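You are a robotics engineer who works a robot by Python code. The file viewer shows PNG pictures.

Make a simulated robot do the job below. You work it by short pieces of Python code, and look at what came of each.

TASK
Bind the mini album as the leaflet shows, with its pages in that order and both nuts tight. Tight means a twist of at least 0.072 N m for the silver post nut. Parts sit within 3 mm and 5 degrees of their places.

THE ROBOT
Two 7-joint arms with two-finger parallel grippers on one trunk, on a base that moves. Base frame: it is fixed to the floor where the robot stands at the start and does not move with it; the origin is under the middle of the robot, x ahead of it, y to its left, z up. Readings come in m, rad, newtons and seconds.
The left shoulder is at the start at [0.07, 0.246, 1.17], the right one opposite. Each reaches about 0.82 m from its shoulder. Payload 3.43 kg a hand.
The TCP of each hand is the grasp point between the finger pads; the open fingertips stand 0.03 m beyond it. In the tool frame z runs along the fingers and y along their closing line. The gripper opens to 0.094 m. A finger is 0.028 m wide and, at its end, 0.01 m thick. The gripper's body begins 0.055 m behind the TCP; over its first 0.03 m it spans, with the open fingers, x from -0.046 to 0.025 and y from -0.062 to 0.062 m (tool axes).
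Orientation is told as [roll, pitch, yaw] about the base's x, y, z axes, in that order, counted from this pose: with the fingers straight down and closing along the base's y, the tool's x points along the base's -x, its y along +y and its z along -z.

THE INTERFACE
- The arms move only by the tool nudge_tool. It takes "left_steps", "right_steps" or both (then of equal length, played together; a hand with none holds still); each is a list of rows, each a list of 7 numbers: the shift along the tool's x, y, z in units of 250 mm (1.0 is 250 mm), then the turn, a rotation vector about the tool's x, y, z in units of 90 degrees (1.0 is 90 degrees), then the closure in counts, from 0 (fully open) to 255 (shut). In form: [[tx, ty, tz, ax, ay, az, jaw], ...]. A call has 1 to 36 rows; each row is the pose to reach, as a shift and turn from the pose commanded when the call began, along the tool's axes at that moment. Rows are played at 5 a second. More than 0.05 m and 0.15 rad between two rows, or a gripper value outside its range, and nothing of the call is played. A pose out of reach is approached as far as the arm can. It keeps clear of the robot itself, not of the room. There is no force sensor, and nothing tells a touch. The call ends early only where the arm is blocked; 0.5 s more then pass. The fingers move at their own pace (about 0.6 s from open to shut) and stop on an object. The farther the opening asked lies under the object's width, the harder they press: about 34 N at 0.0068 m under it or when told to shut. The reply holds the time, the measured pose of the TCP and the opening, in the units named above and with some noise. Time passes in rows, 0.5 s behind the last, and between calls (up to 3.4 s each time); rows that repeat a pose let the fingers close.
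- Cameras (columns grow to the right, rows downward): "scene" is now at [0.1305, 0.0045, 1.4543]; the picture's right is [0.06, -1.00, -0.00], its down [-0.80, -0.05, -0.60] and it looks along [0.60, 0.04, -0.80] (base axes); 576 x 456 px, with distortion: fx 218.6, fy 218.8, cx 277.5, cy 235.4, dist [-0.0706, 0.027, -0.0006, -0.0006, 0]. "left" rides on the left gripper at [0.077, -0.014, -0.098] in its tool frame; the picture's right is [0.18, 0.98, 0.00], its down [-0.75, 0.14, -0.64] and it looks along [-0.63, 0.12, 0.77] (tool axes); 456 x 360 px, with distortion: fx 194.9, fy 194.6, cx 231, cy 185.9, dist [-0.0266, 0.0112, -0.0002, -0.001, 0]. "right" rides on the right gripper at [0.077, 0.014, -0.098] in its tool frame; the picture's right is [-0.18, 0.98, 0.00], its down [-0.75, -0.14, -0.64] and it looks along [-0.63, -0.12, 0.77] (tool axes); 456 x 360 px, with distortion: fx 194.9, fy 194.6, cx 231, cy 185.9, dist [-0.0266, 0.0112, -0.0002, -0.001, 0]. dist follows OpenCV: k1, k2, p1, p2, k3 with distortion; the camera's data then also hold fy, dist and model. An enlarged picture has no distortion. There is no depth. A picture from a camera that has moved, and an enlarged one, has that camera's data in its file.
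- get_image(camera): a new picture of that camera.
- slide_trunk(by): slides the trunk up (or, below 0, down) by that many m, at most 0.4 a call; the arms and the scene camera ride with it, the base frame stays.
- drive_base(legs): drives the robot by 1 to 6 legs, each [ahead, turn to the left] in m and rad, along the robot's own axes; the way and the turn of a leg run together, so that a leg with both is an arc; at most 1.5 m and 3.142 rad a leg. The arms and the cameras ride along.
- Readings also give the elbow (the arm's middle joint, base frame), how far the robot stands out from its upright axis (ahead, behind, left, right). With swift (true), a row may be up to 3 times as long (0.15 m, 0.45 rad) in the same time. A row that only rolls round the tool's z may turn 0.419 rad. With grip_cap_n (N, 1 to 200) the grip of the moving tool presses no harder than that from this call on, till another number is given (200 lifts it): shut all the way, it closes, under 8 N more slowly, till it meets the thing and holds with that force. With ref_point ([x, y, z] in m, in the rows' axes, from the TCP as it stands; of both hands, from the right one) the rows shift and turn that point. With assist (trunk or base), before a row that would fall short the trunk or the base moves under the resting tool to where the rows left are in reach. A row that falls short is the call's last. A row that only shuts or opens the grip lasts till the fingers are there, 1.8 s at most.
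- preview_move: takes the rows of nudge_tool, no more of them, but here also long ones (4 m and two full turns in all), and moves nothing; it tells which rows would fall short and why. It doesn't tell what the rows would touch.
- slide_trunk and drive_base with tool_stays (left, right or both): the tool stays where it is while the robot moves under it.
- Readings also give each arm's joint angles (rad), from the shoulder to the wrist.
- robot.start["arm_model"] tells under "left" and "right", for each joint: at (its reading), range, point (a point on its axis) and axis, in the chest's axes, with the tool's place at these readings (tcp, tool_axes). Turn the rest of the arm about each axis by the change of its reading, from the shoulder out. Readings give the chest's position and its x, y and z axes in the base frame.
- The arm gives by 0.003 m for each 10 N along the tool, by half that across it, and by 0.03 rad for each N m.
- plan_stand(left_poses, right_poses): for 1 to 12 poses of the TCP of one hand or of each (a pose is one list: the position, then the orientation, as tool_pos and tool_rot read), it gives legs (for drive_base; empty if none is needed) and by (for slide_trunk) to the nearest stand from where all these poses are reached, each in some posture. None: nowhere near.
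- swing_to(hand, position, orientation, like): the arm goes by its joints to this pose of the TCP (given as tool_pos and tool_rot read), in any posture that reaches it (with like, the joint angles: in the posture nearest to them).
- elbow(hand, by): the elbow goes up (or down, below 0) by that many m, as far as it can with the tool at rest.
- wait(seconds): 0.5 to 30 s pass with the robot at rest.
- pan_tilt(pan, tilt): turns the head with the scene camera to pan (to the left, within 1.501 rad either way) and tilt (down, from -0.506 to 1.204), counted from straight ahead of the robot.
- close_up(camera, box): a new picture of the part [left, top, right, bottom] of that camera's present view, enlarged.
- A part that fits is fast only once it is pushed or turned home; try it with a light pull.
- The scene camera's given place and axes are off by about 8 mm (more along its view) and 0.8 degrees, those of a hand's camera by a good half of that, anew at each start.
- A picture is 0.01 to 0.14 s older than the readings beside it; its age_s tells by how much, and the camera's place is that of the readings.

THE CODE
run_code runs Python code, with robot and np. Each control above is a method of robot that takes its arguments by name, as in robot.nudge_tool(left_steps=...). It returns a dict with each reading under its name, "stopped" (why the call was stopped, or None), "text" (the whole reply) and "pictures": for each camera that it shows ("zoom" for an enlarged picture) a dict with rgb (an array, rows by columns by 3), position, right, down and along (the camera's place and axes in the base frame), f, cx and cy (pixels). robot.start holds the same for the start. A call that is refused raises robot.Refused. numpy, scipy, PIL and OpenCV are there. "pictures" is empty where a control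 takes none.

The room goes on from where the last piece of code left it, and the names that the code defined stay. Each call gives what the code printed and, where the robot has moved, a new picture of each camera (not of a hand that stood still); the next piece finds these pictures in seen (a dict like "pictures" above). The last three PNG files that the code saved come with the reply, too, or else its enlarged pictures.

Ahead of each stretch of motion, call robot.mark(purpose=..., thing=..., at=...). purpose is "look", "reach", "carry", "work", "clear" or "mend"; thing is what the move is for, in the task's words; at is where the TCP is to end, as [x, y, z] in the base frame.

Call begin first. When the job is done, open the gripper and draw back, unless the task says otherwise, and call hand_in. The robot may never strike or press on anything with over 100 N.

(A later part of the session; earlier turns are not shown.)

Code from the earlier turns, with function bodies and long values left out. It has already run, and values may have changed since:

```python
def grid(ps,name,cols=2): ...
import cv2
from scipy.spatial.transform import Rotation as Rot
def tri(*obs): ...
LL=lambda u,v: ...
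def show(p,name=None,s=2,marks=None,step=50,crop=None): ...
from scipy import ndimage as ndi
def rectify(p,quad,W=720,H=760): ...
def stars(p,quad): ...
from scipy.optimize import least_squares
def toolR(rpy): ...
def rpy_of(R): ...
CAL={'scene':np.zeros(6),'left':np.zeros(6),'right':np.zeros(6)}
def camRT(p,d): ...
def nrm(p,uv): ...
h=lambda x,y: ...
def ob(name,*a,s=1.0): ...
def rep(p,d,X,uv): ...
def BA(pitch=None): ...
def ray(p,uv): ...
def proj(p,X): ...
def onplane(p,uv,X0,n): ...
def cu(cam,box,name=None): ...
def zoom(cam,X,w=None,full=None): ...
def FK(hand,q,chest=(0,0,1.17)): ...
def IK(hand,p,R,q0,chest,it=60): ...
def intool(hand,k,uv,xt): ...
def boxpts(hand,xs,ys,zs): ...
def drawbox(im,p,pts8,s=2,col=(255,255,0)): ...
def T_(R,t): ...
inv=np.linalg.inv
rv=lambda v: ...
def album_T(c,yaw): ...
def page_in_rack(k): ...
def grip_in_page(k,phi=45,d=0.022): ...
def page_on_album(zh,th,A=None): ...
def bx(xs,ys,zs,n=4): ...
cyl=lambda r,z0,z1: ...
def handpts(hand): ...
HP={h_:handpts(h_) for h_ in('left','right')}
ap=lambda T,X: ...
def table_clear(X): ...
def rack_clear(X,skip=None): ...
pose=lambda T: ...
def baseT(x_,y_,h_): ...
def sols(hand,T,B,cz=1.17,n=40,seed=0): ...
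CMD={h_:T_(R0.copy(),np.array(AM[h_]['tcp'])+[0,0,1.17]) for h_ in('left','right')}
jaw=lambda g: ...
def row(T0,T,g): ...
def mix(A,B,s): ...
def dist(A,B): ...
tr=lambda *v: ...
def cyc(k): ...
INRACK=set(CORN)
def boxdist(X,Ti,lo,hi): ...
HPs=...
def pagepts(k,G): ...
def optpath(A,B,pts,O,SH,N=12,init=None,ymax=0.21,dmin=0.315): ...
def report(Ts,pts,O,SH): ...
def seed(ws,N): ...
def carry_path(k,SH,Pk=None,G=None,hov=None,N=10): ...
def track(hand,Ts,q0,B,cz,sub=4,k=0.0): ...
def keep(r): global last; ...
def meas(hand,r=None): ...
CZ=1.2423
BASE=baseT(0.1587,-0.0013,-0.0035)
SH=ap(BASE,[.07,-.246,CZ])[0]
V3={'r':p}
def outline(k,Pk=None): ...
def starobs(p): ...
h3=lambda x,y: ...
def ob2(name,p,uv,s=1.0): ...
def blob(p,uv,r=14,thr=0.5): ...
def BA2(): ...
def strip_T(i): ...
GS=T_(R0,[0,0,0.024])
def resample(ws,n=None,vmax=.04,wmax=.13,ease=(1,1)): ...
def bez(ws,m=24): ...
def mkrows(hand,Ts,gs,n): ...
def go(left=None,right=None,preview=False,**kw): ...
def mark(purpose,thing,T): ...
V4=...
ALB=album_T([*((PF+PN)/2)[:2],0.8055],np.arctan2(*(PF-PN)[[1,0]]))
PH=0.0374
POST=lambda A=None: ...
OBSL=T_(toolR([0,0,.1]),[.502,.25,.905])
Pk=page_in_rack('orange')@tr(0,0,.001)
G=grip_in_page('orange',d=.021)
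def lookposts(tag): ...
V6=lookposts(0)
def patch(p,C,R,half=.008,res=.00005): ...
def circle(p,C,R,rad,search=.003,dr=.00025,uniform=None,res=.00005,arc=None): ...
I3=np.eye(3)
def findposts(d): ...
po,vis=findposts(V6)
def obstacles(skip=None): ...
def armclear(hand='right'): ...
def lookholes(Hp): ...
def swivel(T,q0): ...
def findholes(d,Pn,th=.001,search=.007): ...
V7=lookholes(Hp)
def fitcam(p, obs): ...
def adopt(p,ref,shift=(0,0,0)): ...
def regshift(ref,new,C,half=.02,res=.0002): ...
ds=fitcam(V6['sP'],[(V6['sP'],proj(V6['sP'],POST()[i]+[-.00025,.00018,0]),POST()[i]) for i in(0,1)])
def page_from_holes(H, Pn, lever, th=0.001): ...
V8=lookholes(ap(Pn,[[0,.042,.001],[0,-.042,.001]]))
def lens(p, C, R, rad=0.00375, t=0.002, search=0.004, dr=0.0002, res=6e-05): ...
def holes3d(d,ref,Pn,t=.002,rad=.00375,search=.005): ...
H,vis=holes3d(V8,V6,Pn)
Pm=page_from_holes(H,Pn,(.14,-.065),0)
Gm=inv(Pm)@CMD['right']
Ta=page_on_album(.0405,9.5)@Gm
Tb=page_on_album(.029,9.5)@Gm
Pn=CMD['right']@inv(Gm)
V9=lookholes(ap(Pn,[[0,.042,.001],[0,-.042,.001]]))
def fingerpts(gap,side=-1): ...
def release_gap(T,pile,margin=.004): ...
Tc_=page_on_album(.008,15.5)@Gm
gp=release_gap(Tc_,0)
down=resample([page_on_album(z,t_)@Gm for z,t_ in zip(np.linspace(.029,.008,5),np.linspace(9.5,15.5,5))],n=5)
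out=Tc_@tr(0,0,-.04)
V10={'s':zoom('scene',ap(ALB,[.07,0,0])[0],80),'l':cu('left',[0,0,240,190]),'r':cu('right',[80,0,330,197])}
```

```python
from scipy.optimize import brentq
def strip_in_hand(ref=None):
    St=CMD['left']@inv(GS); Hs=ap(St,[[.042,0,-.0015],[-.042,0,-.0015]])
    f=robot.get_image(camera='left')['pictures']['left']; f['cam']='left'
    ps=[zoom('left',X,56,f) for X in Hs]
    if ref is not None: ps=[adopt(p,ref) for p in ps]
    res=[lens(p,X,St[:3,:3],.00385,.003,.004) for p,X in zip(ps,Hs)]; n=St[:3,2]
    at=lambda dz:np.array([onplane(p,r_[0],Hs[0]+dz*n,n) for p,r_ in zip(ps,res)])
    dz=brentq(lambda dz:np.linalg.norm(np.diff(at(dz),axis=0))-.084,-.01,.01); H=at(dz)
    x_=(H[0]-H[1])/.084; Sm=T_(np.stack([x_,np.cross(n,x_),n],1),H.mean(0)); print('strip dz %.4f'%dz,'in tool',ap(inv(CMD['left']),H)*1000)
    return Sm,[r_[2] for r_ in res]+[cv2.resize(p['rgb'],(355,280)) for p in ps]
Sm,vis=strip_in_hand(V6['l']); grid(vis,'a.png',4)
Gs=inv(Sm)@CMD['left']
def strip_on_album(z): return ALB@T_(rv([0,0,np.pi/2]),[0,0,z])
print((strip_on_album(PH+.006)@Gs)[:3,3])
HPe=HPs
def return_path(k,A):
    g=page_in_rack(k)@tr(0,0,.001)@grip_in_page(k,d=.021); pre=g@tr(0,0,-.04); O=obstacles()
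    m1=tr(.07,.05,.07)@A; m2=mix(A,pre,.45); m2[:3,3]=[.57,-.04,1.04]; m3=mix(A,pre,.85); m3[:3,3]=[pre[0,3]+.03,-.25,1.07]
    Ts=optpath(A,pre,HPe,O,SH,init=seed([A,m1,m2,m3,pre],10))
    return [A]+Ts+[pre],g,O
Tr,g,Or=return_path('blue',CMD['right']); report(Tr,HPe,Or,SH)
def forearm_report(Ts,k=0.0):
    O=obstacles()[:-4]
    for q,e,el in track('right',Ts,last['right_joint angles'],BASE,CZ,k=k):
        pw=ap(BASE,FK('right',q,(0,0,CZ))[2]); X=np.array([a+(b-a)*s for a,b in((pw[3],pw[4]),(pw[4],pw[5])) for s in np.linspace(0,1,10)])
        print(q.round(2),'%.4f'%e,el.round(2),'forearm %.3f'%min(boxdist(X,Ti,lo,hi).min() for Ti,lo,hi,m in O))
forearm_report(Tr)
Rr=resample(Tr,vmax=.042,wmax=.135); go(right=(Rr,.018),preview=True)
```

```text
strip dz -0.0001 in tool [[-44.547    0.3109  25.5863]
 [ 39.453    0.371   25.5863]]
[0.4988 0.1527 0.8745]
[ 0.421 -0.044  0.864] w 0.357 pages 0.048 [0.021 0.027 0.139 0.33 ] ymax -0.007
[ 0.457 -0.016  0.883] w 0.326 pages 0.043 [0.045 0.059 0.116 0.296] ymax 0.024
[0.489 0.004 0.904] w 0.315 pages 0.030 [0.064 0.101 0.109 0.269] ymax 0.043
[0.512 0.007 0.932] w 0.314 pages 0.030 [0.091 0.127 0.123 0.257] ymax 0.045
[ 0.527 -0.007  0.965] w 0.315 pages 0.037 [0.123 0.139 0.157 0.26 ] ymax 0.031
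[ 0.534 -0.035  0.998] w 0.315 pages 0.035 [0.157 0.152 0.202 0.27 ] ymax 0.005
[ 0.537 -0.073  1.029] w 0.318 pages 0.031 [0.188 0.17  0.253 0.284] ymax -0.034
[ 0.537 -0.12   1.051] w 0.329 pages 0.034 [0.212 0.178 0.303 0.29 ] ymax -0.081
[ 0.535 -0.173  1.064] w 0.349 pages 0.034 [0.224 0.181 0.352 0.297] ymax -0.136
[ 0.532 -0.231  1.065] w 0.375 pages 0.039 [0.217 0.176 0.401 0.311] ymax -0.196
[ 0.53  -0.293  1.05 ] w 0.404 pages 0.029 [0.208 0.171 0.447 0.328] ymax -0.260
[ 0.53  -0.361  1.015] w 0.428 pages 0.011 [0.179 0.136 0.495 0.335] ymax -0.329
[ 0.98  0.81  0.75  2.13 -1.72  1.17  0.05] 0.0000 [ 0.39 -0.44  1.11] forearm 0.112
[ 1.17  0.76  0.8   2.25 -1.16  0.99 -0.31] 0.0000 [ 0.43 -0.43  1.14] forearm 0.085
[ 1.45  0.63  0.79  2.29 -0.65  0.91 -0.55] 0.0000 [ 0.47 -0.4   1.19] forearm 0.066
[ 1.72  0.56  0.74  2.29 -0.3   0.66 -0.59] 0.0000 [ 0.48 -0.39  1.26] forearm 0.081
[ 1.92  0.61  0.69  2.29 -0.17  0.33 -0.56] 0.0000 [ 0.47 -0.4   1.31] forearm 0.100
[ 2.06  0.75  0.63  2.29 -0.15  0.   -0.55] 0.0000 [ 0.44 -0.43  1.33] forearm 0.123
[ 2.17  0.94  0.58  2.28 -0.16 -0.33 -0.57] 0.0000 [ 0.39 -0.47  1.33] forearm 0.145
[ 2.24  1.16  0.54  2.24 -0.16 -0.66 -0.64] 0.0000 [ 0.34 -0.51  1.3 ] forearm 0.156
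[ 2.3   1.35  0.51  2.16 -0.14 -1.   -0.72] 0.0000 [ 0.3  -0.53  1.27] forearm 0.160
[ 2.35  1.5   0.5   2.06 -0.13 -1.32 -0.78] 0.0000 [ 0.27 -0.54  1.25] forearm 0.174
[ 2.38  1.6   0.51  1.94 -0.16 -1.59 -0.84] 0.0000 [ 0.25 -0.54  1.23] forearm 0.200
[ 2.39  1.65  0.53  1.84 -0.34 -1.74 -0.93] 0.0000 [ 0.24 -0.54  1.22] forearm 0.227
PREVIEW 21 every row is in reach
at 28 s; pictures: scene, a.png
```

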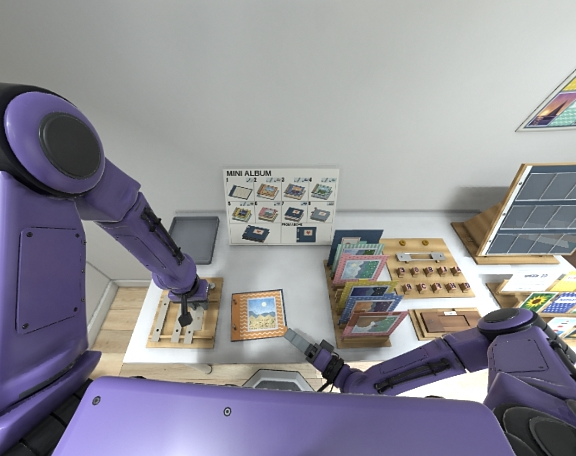

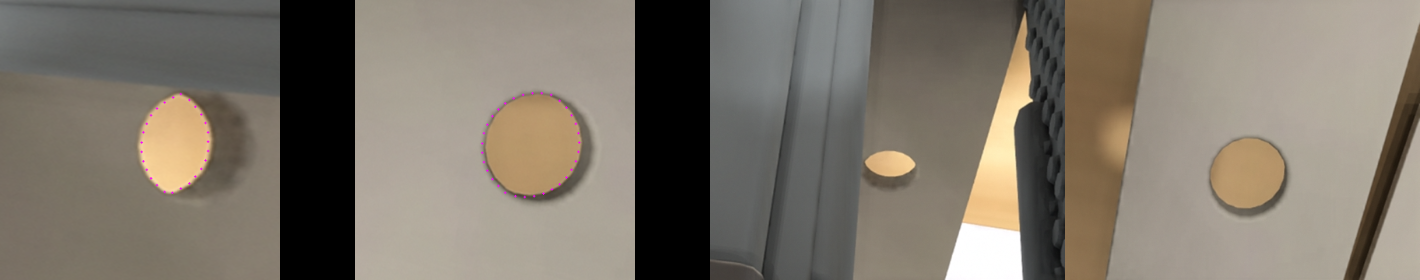

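```python
def forearm_pts(Wp,SH,d=np.array([.85,-.45,.25])):
    a,b=.291,.3358; r_=Wp-SH; D_=min(np.linalg.norm(r_),.62); e=r_/np.linalg.norm(r_); s=(a*a-b*b+D_*D_)/(2*D_); hh=np.sqrt(max(a*a-s*s,1e-6))
    p_=d-e*(d@e); E=SH+s*e+hh*p_/np.linalg.norm(p_)
    return np.array([Wp+(E-Wp)*t for t in np.linspace(.15,.8,8)])
def optpath(A,B,pts,O,SH,N=12,init=None,ymax=0.21,dmin=0.30):
    Ts0=init; N=len(Ts0); Op=[o for o in O[:-4]]
    mk=lambda T,d:T_(rv(d[3:])@T[:3,:3],T[:3,3]+d[:3])
    cache={}
    def cost1(T):
        key=T.tobytes()
        if key in cache: return cache[key]
        X=ap(T,pts); r=[np.sqrt(np.sum(np.clip(m-boxdist(X,Ti,lo,hi),0,None)**2)+1e-12)*3 for Ti,lo,hi,m in O]
        Wp=ap(T,[0,0,-.19])[0]; w=np.linalg.norm(Wp-SH); F=forearm_pts(Wp,SH)
        fd=min(boxdist(F,Ti,lo,hi).min() for Ti,lo,hi,m in Op)
        cache[key]=r+[6*max(0,dmin-w),6*max(0,w-.6),3*max(0,X[:,1].max()-ymax),5*max(0,.088-fd)]; return cache[key]
    ref=np.array([[0,0,.03],[0,0,-.19],[.08,0,-.05],[-.08,0,-.05],[0,.08,-.05],[0,-.08,-.05]])
    def f(x_):
        Ts=[mk(T,d) for T,d in zip(Ts0,x_.reshape(-1,6))]
        Xs=np.array([ap(T,ref) for T in [A]+Ts+[B]])
        return np.r_[np.diff(Xs,axis=0).ravel()*.25,np.diff(Xs,2,axis=0).ravel()*.7,np.ravel([cost1(T) for T in Ts])]
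    s=least_squares(f,np.zeros(6*N),x_scale=np.tile([.02]*3+[.1]*3,N),max_nfev=40)
    return [mk(T,d) for T,d in zip(Ts0,s.x.reshape(-1,6))]
print(forearm_pts(np.array([.3351,-.1663,.9113]),SH)[-1])
Tr,g,Or=return_path('blue',CMD['right']); report(Tr,HPe,Or,SH); forearm_report(Tr)
Rr=resample(Tr,vmax=.042,wmax=.135); go(right=(Rr,.018),preview=True)
```

```text
[ 0.463  -0.2951  1.1093]
[ 0.421 -0.044  0.864] w 0.357 pages 0.048 [0.021 0.027 0.139 0.33 ] ymax -0.007
[ 0.45  -0.028  0.879] w 0.316 pages 0.041 [0.041 0.055 0.125 0.304] ymax 0.012
[ 0.476 -0.016  0.897] w 0.299 pages 0.034 [0.057 0.094 0.122 0.282] ymax 0.023
[ 0.499 -0.013  0.921] w 0.299 pages 0.031 [0.08  0.116 0.131 0.268] ymax 0.025
[ 0.515 -0.022  0.952] w 0.300 pages 0.040 [0.111 0.128 0.157 0.266] ymax 0.015
[ 0.527 -0.042  0.986] w 0.300 pages 0.031 [0.145 0.145 0.197 0.272] ymax -0.004
[ 0.533 -0.074  1.018] w 0.305 pages 0.030 [0.178 0.164 0.244 0.282] ymax -0.035
[ 0.535 -0.117  1.043] w 0.317 pages 0.032 [0.204 0.171 0.295 0.293] ymax -0.078
[ 0.534 -0.169  1.059] w 0.338 pages 0.032 [0.221 0.178 0.346 0.299] ymax -0.131
[ 0.532 -0.227  1.063] w 0.367 pages 0.037 [0.217 0.175 0.397 0.311] ymax -0.191
[ 0.53  -0.291  1.05 ] w 0.400 pages 0.029 [0.208 0.171 0.445 0.327] ymax -0.257
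[ 0.53  -0.361  1.015] w 0.428 pages 0.011 [0.179 0.136 0.495 0.335] ymax -0.329
[ 0.98  0.81  0.75  2.13 -1.72  1.17  0.05] 0.0000 [ 0.39 -0.44  1.11] forearm 0.112
[ 1.16  0.78  0.79  2.28 -1.1   1.04 -0.35] 0.0000 [ 0.42 -0.44  1.14] forearm 0.095
[ 1.42  0.67  0.79  2.35 -0.58  1.01 -0.61] 0.0000 [ 0.46 -0.41  1.18] forearm 0.081
[ 1.68  0.6   0.76  2.35 -0.18  0.78 -0.71] 0.0000 [ 0.48 -0.4   1.25] forearm 0.086
[ 1.92  0.61  0.68  2.34  0.04  0.47 -0.76] 0.0000 [ 0.47 -0.4   1.31] forearm 0.100
[ 2.11  0.69  0.58  2.34  0.09  0.15 -0.78] 0.0000 [ 0.44 -0.42  1.34] forearm 0.124
[ 2.25  0.85  0.47  2.33  0.06 -0.17 -0.81] 0.0000 [ 0.4  -0.46  1.35] forearm 0.142
[ 2.39  1.03  0.35  2.28  0.03 -0.51 -0.85] 0.0000 [ 0.35 -0.49  1.34] forearm 0.155
[ 2.54  1.21  0.22  2.2   0.   -0.85 -0.88] 0.0000 [ 0.31 -0.52  1.31] forearm 0.160
[ 2.74  1.37  0.04  2.09 -0.03 -1.19 -0.91] 0.0000 [ 0.28 -0.53  1.29] forearm 0.172
[ 2.95  1.39 -0.18  1.95 -0.03 -1.44 -1.03] 0.0001 [ 0.26 -0.53  1.28] forearm 0.198
[ 2.95  1.33 -0.24  1.84 -0.14 -1.5  -1.25] 0.0001 [ 0.27 -0.53  1.3 ] forearm 0.227
PREVIEW 22 every row is in reach
at 28 s; pictures: scene
```

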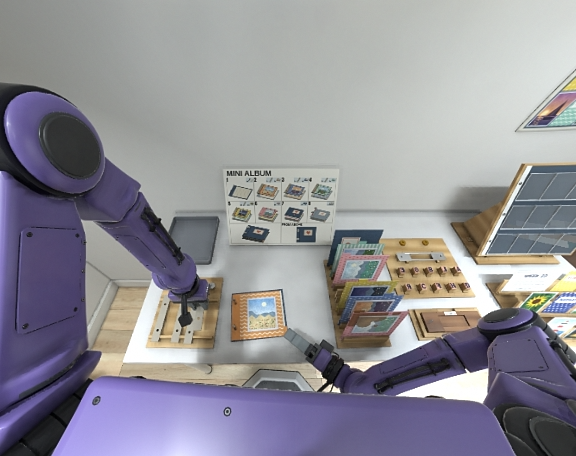

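```python
Th=strip_on_album(PH+.006)@Gs
Ll=resample(bez([CMD['left'],tr(0,0,.035)@Th,tr(0,0,.02)@Th,Th]),n=12)
mark('carry','first spacer strip',strip_on_album(.008)@Gs)
go(left=([CMD['left']]*4+Ll,0),right=(Rr,.018))
print(last['right_elbow'])
def lookstrip():
    f=robot.get_image(camera='left')['pictures']['left']; f['cam']='left'
    St=CMD['left']@inv(Gs); Hs=ap(St,[[.042,0,0],[-.042,0,0]])
    return {'hF':zoom('left',Hs[0],56,f),'hN':zoom('left',Hs[1],56,f),'l':cu('left',[0,0,456,360]),'s':zoom('scene',ap(ALB,[.06,0,0])[0],80),'r':cu('right',[175,90,295,185])}
V11=lookstrip(); grid([show(V11[k],s=1,marks=proj(V11[k],np.vstack([POST(),outline('blue')]))) for k in V11],'a.png',3)
```

```text
left at [0.4984 0.1515 0.8763] err mm [-0.4 -1.2  1.8] mrad [-3.  1. -4.] gap 0.0229 q [ 2.27 -0.26  0.21  2.21  0.14 -0.04  0.37]
right at [ 0.5313 -0.3594  1.0156] err mm [0.8 1.8 0.3] mrad [ 1.  1. -0.] gap 0.0185 q [ 2.79  1.13 -0.22  1.83  0.04 -1.4  -1.45]
rows 22 t 33.1 stopped None chest [0.1579, 0.0002, 1.2421]
[0.2911, -0.5129, 1.3403]
at 33 s; pictures: scene, right, left, a.png
```

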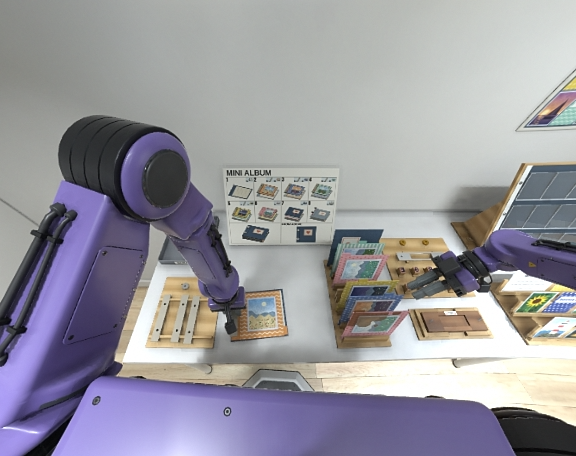

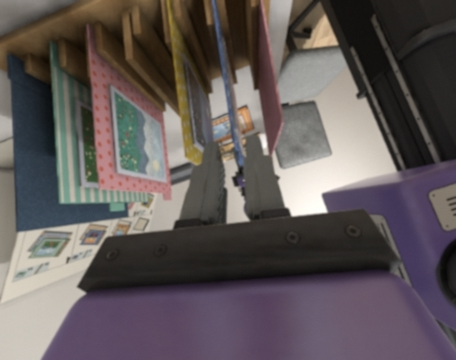

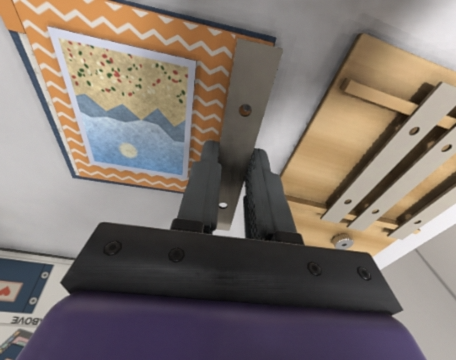

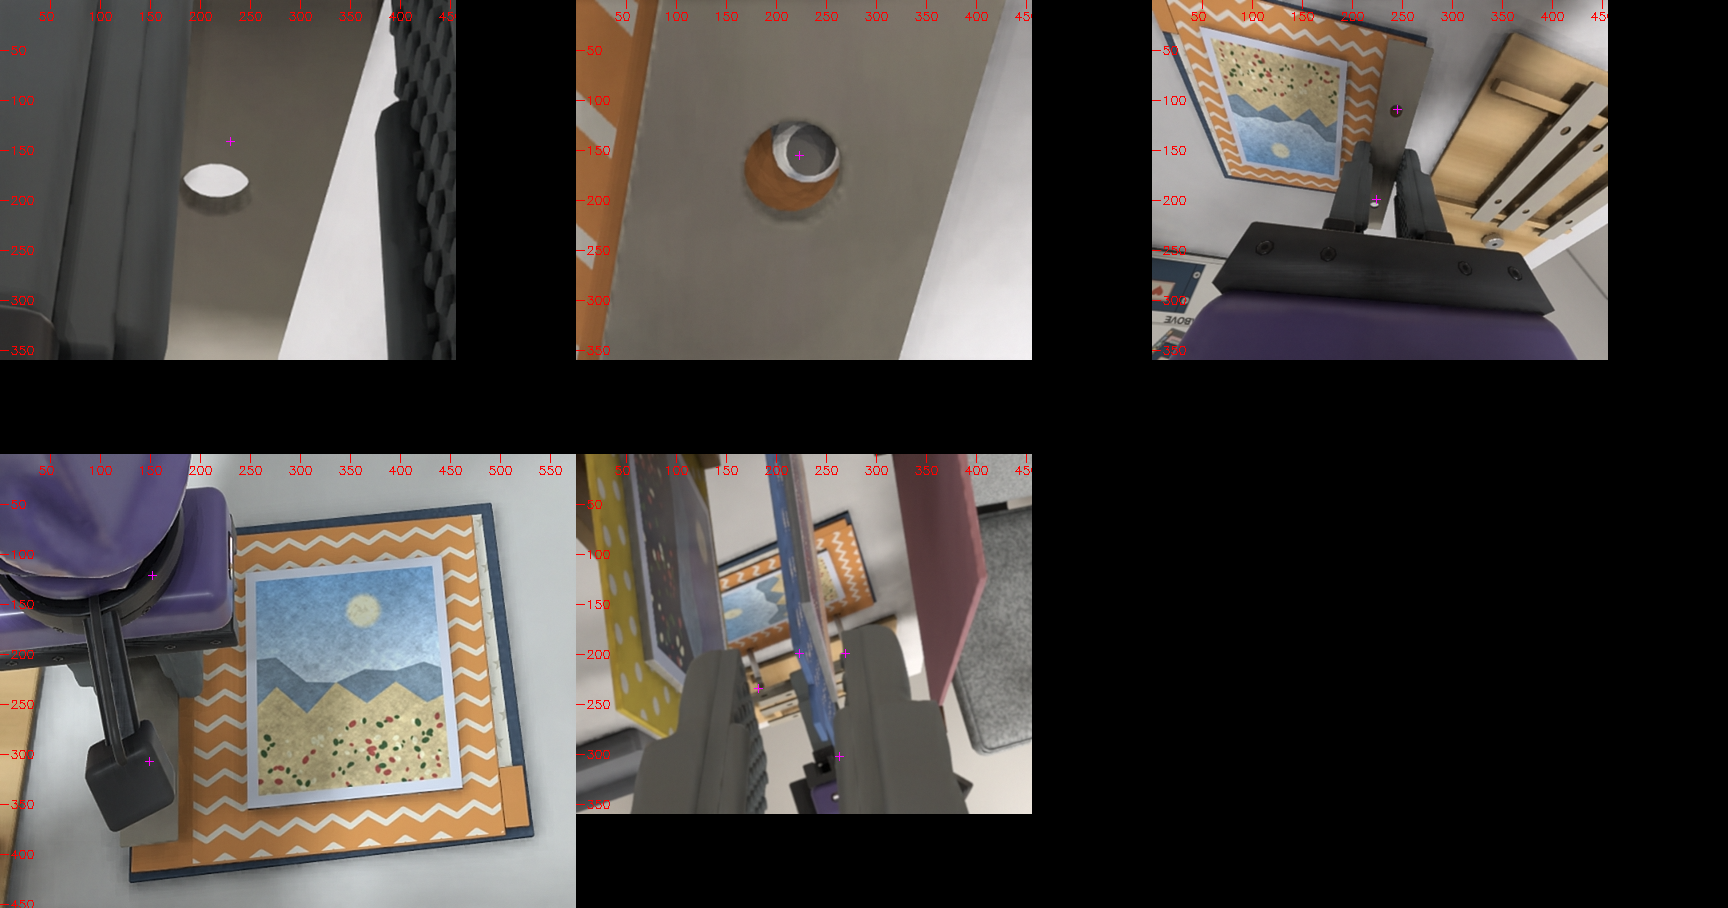

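```python
def strip_offset(d,gap):
    St=CMD['left']@inv(Gs); Hs=ap(St,[[.042,0,0],[-.042,0,0]]); ps=[d['hF'],d['hN']]; n=np.array([0,0,1.])
    res=[lens(p,X,St[:3,:3],.00385,.0028,.004) for p,X in zip(ps,Hs)]
    at=lambda dz:np.array([onplane(p,r_[0],Hs[0]+dz*n,n) for p,r_ in zip(ps,res)])
    dz=brentq(lambda dz:np.linalg.norm(np.diff(at(dz),axis=0))-.084,-.01,.01); H=at(dz)
    c=circle(d['hN'],H[1]-[0,0,gap],I3,.0018,.003,.0002,'in')
    yaw=np.arctan2(*(H[0]-H[1])[[1,0]]); ay=np.arctan2(ALB[1,1],ALB[0,1])
    off=(c[1]-H[1])[:2]
    print('holes',H,'tip',c[1],'POST',POST()[1],'move near hole by',off*1000,'yaw by %.4f'%(ay-yaw))
    Tn=tr(*(H[1]+np.r_[off,0]))@T_(rv([0,0,ay-yaw]),[0,0,0])@tr(*-H[1])
    return Tn,[res[0][2],res[1][2],c[2]]
Tn,vis=strip_offset(V11,.0071); grid(vis,'a.png',3)
```

```text
holes [[0.5414 0.1585 0.8509]
 [0.4585 0.1449 0.8509]] tip [0.459  0.1472 0.8438] POST [0.4598 0.1466 0.8429] move near hole by [0.5  2.25] yaw by 0.0014
at 33 s; pictures: a.png
```

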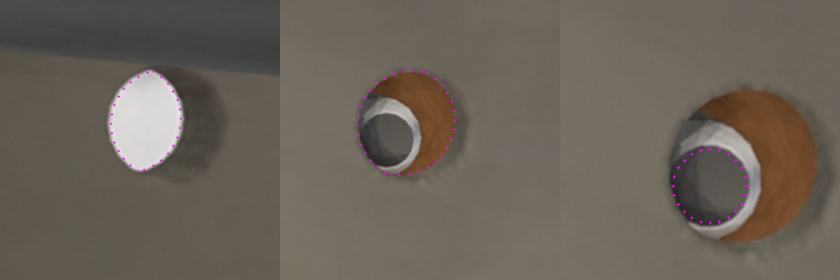

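```python
Ta=Tn@CMD['left']; Tb=tr(0,0,-.016)@Ta
Rr=resample([CMD['right'],g],n=6)
mark('carry','first spacer strip',tr(0,0,-.04)@Ta)
go(left=([tr(0,0,-.001)@Ta,tr(0,0,-.002)@Ta]+resample([tr(0,0,-.002)@Ta,Tb],n=5),0),right=(Rr+[g]*2,[.018]*7+[0]))
V12=lookstrip(); V12['g']=zoom('scene',g[:3,3]+[0,.02,-.02],60); grid([show(V12[k],s=1) for k in V12],'a.png',3)
```

```text
left at [0.4999 0.1557 0.8581] err mm [ 0.6  0.7 -0.4] mrad [-2.  3.  3.] gap 0.0229 q [ 2.2  -0.26  0.19  2.18  0.13 -0.    0.36]
right at [ 0.524  -0.3316  0.9873] err mm [ 0.7  1.7 -0.2] mrad [ 2. -4.  2.] gap 0.001 q [ 2.7   1.16 -0.17  1.9  -0.05 -1.26 -1.48]
rows 8 t 35.3 stopped None chest [0.1592, -0.0005, 1.2412]
at 35 s; pictures: scene, right, left, a.png
```

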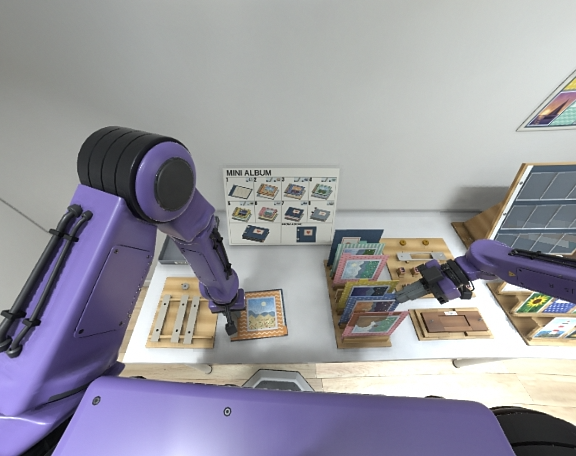

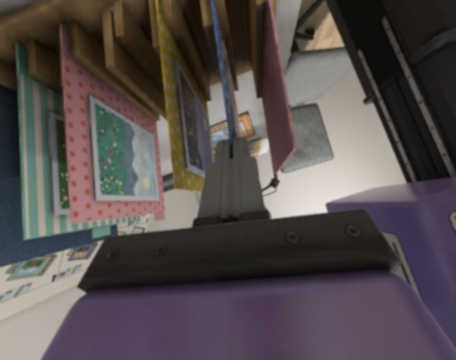

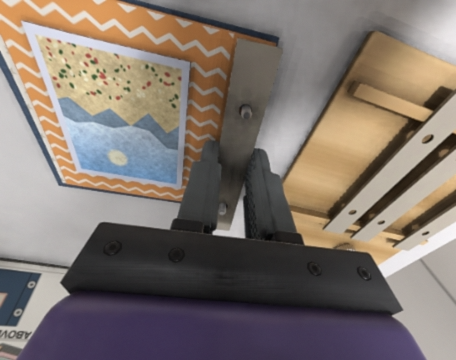

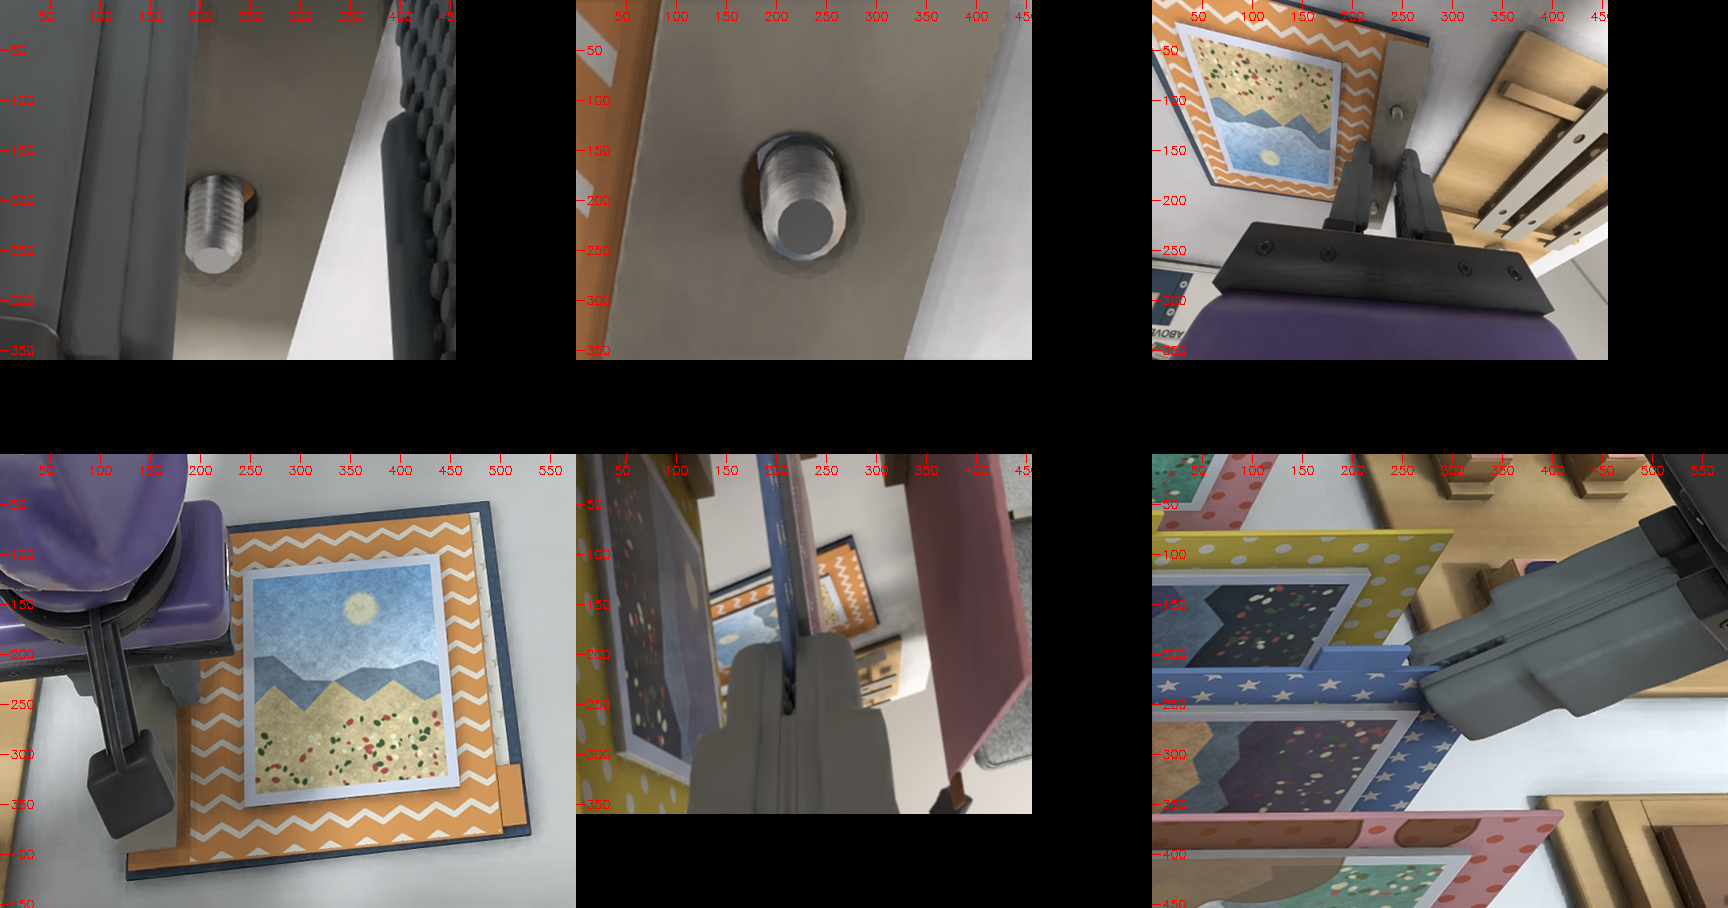

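```python
LAYER=.0045
def set_strip(i,name):
    T=CMD['left'].copy(); T[2,3]=0.8055+(i-1)*LAYER+.0015+.002+.03
    mark('carry',name,T); go(left=(resample([CMD['left'],T],n=4)+[T]*2,[0]*5+[.031]))
def fetch_strip(i,name):
    gl=strip_T(i)@GS; A=CMD['left']; up=A.copy(); up[2,3]=.885; ov=gl.copy(); ov[2,3]=.885; lo=tr(0,0,.012)@gl
    Ts=resample(bez([A,up,up,ov,ov,lo]),vmax=.028)+[lo]+resample([lo,gl],n=3)+[gl]*2
    mark('reach',name,gl); go(left=(Ts,[.031]*(len(Ts)-1)+[0]))
def lift_both(k,name):
    global Pk,G,Vp,po
    Pk=page_in_rack(k)@tr(0,0,.001); G=grip_in_page(k,d=.021); l1=Pk@tr(.05,0,0)@G
    mark('carry',name,page_on_album(.05,10)@G)
    go(left=(resample(bez([CMD['left'],tr(0,0,.05)@CMD['left'],OBSL]),n=8),0),right=(resample([CMD['right'],l1],n=8),0))
    INRACK.discard(k); Vp=lookposts(0)
set_strip(1,'first spacer strip')
fetch_strip(2,'second spacer strip')
print(last['left_finger_gap'])
if abs(last['left_finger_gap']-.023)<.002:
    lift_both('blue','blue page')
    grid([show(Vp[k],s=1,marks=proj(Vp[k],POST())) for k in Vp],'a.png')
```

```text
left at [0.5004 0.1547 0.8379] err mm [ 1.1 -0.3 -1.1] mrad [-3.  4.  3.] gap 0.0305 q [ 2.12 -0.27  0.17  2.13  0.12  0.03  0.35]
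rows 6 t 36.8 stopped None chest [0.1591, -0.0005, 1.2412]
left at [0.4764 0.2894 0.8455] err mm [ 0.1  1.2 -1.1] mrad [-2. -0.  3.] gap 0.023 q [ 2.14  0.13 -0.1   2.25 -0.2   0.14  0.04]
rows 16 t 40.6 stopped None chest [0.1591, -0.0005, 1.2412]
0.023
left at [0.502  0.2502 0.9064] err mm [0.  0.2 1.4] mrad [ 3. -2. -5.] gap 0.023 q [ 2.37  0.02 -0.01  2.31 -0.06 -0.06  0.17]
right at [ 0.5322 -0.3333  1.035 ] err mm [-0.6 -0.6 -1.6] mrad [-1.  2.  2.] gap 0.0009 q [ 2.84  1.08 -0.22  1.91  0.06 -1.36 -1.41]
rows 8 t 42.7 stopped None chest [0.1566, -0.0004, 1.2412]
at 43 s; pictures: scene, right, left, a.png
```

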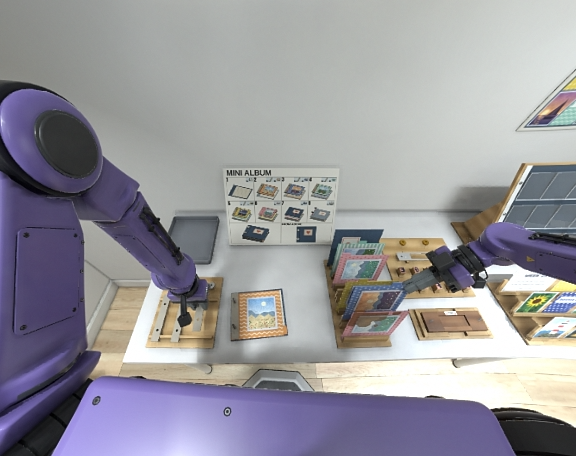

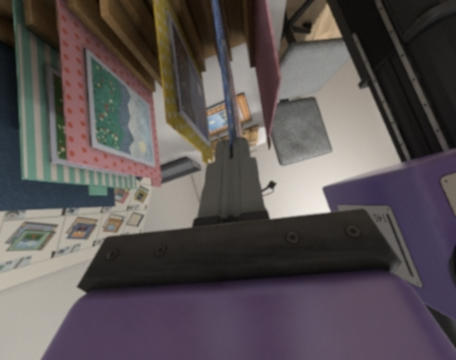

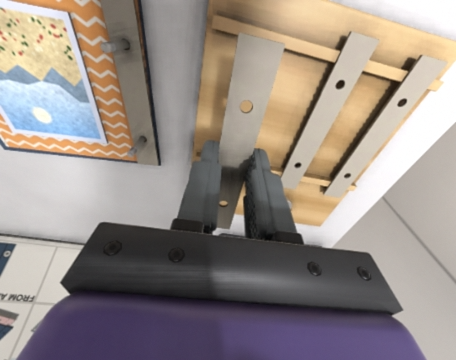

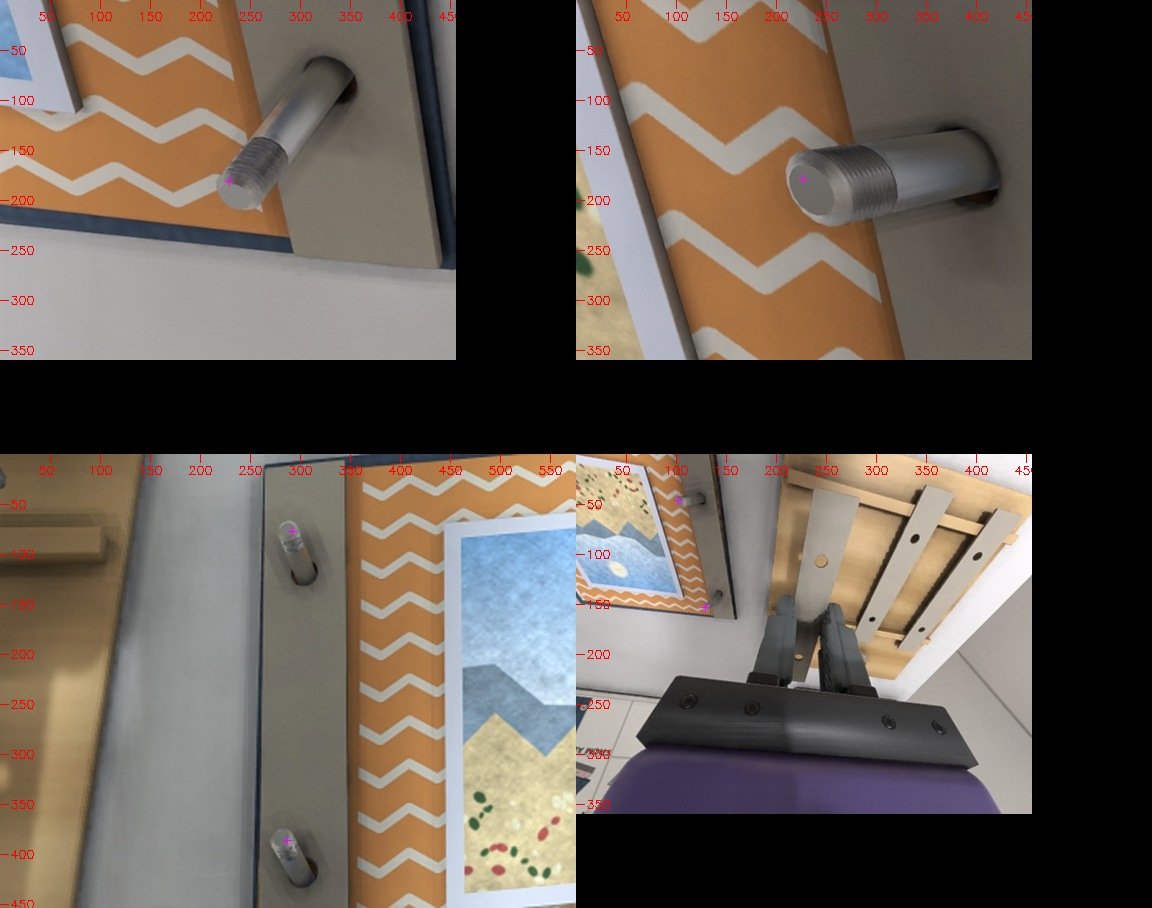

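```python
ALB0=ALB.copy()
ES=[((u,-.0797),(0,-1)) for u in np.linspace(-.009,.162,30)]+[((u,.0788),(0,1)) for u in np.linspace(-.009,.162,20)]+[((.1662,v),(1,0)) for v in np.linspace(-.075,.075,24)]+[((-.0133,v),(-1,0)) for v in np.r_[np.linspace(-.078,-.068,8),np.linspace(-.06,.075,14)]]
def edges(p,A):
    s=np.arange(-.004,.004,.00005); out=[]
    for (u,v),(a,b) in ES:
        Xs=np.concatenate([ap(A,np.c_[u+s*a+t*b,v+s*b-t*a,0*s]) for t in(-.0006,0,.0006)])
        uv=proj(p,Xs).astype(np.float32); c=cv2.remap(p['rgb'],uv[None,:,0],uv[None,:,1],cv2.INTER_LINEAR)[0].astype(float).reshape(3,-1,3).mean(0)
        g_=ndi.gaussian_filter1d(c.mean(1),2); d=np.gradient(g_); i=d[25:-25].argmax()+25
        ci,co=c[i-18:i-8].mean(0),c[i+14:i+24].mean(0)
        ok=ci.mean()<85 and ci[2]>ci[0]+5 and co.mean()>ci.mean()+35 and abs(co[0]-co[2])<18
        w=np.clip(d[i-10:i+11]-.3*d[i],0,None); out.append((w@s[i-10:i+11])/max(w.sum(),1e-9) if ok else np.nan)
    return np.array(out)
E0=edges(dict(V4['s'],d=ds),ALB0); print(np.isfinite(E0).sum())
JE=np.array([[a,b,u*b-v*a] for (u,v),(a,b) in ES])
def album_fit(p,A):
    e=edges(dict(p,d=ds),A)-E0; ok=np.isfinite(e)
    s=least_squares(lambda x_:np.r_[(JE[ok]@x_-e[ok])/.00015,x_/[.003,.003,.02]],np.zeros(3),loss='cauchy',x_scale=[.001,.001,.01])
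    print('album fit n',[int(ok[a:b].sum()) for a,b in((0,30),(30,50),(50,74),(74,96))],'du dv mm, yaw mrad',(s.x*1000).round(2),'rms %.2f'%(1000*np.median(np.abs(JE[ok]@s.x-e[ok]))))
    return A@T_(rv([0,0,s.x[2]]),[s.x[0],s.x[1],0])
for p in(V3['s'],V7['s'],V8['s'],V9['s'],V10['s'],V11['s'],V12['s']): album_fit(p,ALB0)
def register(Vp):
    global ALB
    Vp['s']=zoom('scene',ap(ALB,[.07,0,0])[0],80); ALB=album_fit(Vp['s'],ALB); obs=[];vis=[]
    for i,k in enumerate(('pF','pN')):
        a=circle(Vp[k],POST()[i],I3,.0018,.003,.0002,'in'); obs.append((Vp[k],a[0],POST()[i])); vis+=[a[2],cv2.resize(patch(dict(Vp['sP'],d=ds),POST()[i],I3,.005)[0],(280,280))]
    dl=fitcam(Vp['l'],obs); print('left cam',((dl-CAL['left'])*1000).round(2),'posts',POST())
    for k in('pF','pN','l'): Vp[k]['d']=dl
    return vis
vis=register(Vp); grid(vis,'a.png',4)
```

```text
92
album fit n [24, 15, 23, 21] du dv mm, yaw mrad [-0.01  0.01 -0.34] rms 0.05
album fit n [29, 1, 18, 10] du dv mm, yaw mrad [ 0.15 -0.23  0.04] rms 0.03
album fit n [29, 1, 16, 8] du dv mm, yaw mrad [ 0.05 -0.1  -0.09] rms 0.03
album fit n [28, 1, 17, 6] du dv mm, yaw mrad [-0.08 -0.08 -0.99] rms 0.05
album fit n [27, 14, 21, 12] du dv mm, yaw mrad [-0.45 -0.27 -2.87] rms 0.05
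album fit n [30, 12, 23, 1] du dv mm, yaw mrad [-0.43 -0.24 -2.64] rms 0.04
album fit n [30, 11, 21, 2] du dv mm, yaw mrad [-1.3   0.63 -3.67] rms 0.05
album fit n [30, 12, 24, 10] du dv mm, yaw mrad [-1.31  0.91 -4.56] rms 0.04
left cam [-0.54 -1.26  2.31  0.29 -0.34  1.35] posts [[0.5434 0.1616 0.8429]
 [0.4604 0.1483 0.8429]]
at 43 s; pictures: a.png
```

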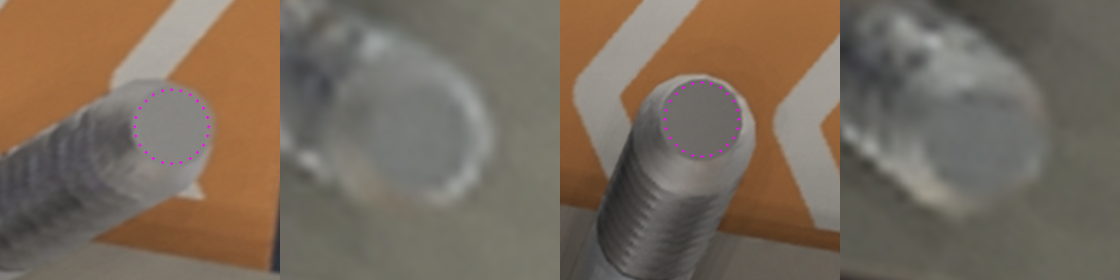

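```python
def carry_page(k,name,zh=.048,th=10,run=True):
    hov=page_on_album(zh,th)@G
    Tp,ptp,Op=carry_path(k,SH,Pk,G,tr(0.003,0,.018)@hov)
    d=np.array([[boxdist(ap(T,ptp),Ti,lo,hi).min() for Ti,lo,hi,m in Op] for T in Tp]); print('clear pages',d[:,:-4].min(1).round(3),'others',d[:,-4:].min(0).round(3))
    Rr=resample(Tp+[hov],vmax=.038,wmax=.13)
    if not run: forearm_report(Tp); return go(right=(Rr,0),preview=True)
    mark('carry',name,hov); go(right=(Rr,0)); print('elbow',last['right_elbow'],'forearm %.3f'%armclear())
def measure_page(Gk,t=.0015,lever=(.145,-.065)):
    global Vh
    Pn=CMD['right']@inv(Gk); Vh=lookholes(ap(Pn,[[0,.042,0],[0,-.042,0]]))
    A=album_fit(Vh['s'],ALB); D=ALB@inv(A); sf=(ap(D,POST().mean(0))-POST().mean(0))[0]
    for k in('sP','s'): Vh[k]['position']=Vh[k]['position']+sf
    H,vis=holes3d(Vh,Vp,Pn,t,.00385); Pm=page_from_holes(H,Pn,lever,0); D=inv(Pn)@Pm
    print('page off nominal mm',(D[:3,3]*1000).round(1),'deg',np.degrees(Rot.from_matrix(D[:3,:3]).as_rotvec()).round(2))
    grid(vis,'a.png',4); grid([show(Vh[k],s=1) for k in('pF','pN','s','r')],'b.png',4)
    return inv(Pm)@CMD['right']
carry_page('blue','blue page')
Gm=measure_page(G)
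```

```text
clear pages [0.017 0.028 0.031 0.032 0.031 0.034 0.052 0.042 0.03  0.031 0.042 0.047] others [0.052 0.018 0.026 0.18 ]
right at [ 0.4466 -0.017   0.8821] err mm [-0.  -0.1  0.2] mrad [-1.  1. -3.] gap 0.0009 q [ 0.1   0.93  1.79  2.11 -1.9   0.51  0.34]
rows 21 t 47.5 stopped None chest [0.1567, -0.0004, 1.2416]
elbow [0.2531, -0.4601, 1.0495] forearm 0.114
album fit n [29, 1, 13, 1] du dv mm, yaw mrad [-0.13  0.13  0.2 ] rms 0.04
pF hole-post mm [-1.82 -4.29 11.44] [0.0006, 0.0006]
pN hole-post mm [-2.1  -4.13 11.47] [0.0008, 0.0008]
spacing 0.0843 left shift [-0.61 -0.53 -0.  ]
page off nominal mm [ 3.9 -2.6  0.2] deg [-0.04  0.09 -0.13]
at 47 s; pictures: scene, right, a.png
```

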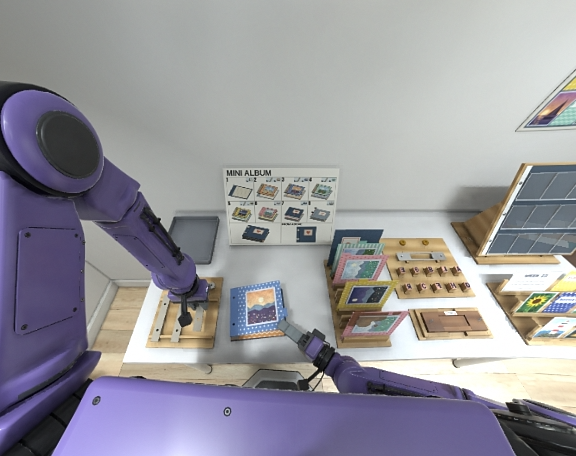

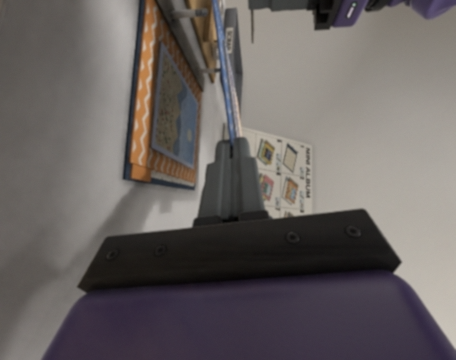

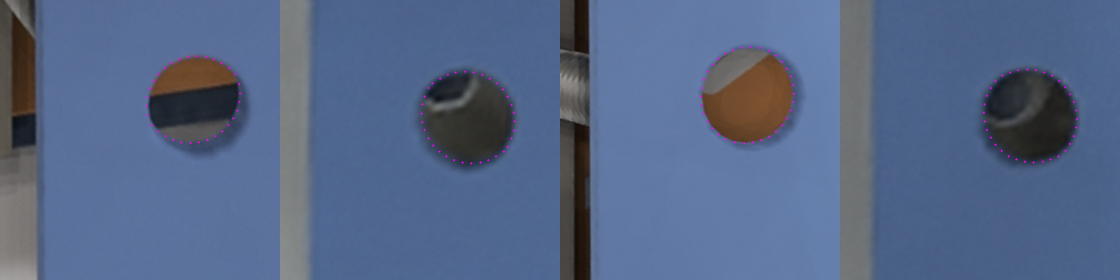

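```python
for C,hf in(([.50,.33,.822],.03),([.52,.335,.8226],.012),([.445,.33,.8226],.015),([.45,.39,.8226],.015),([.43,.22,.812],.012),([.57,.25,.81],.015)):
    try: s_,cc=regshift(Vp['l'],Vh['l'],C,hf,.0004); print(C,s_*1000,cc)
    except Exception as e: print(C,'fail')
print(Vp['l']['position'],Vh['l']['position'],Vp['l']['along'],Vh['l']['along'],Vp['s']['position'],Vh['s']['position'],Vp['s']['along'],Vh['s']['along'])
a=Vp['l']['rgb'].mean(2); b=Vh['l']['rgb'].mean(2)
show(np.uint8(np.stack([a,b,b],2)),'a.png',s=3)
```

```text
[0.5, 0.33, 0.822] [-0.614  -0.5331 -0.    ] 0.9887779649941227
[0.52, 0.335, 0.8226] [-0.5783 -0.3983 -0.    ] 0.9940338938274205
[0.445, 0.33, 0.8226] [-0.4076 -1.0875 -0.    ] 0.9963813207937846
[0.45, 0.39, 0.8226] [-0.8737 -0.988  -0.    ] 0.966060654191909
[0.43, 0.22, 0.812] [ 0.476  -0.6873 -0.    ] 0.9824230905197155
[0.57, 0.25, 0.81] [ 0.2187  0.0414 -0.    ] 0.9962555911879614
[0.4255 0.2282 1.0053] [0.4261 0.2269 1.0038] [ 0.6185  0.1791 -0.765 ] [ 0.616   0.1831 -0.7662] [0.2881 0.0039 1.5261] [0.288  0.0037 1.5265] [ 0.6011  0.0336 -0.7984] [ 0.6011  0.0335 -0.7985]
at 47 s; pictures: a.png
```

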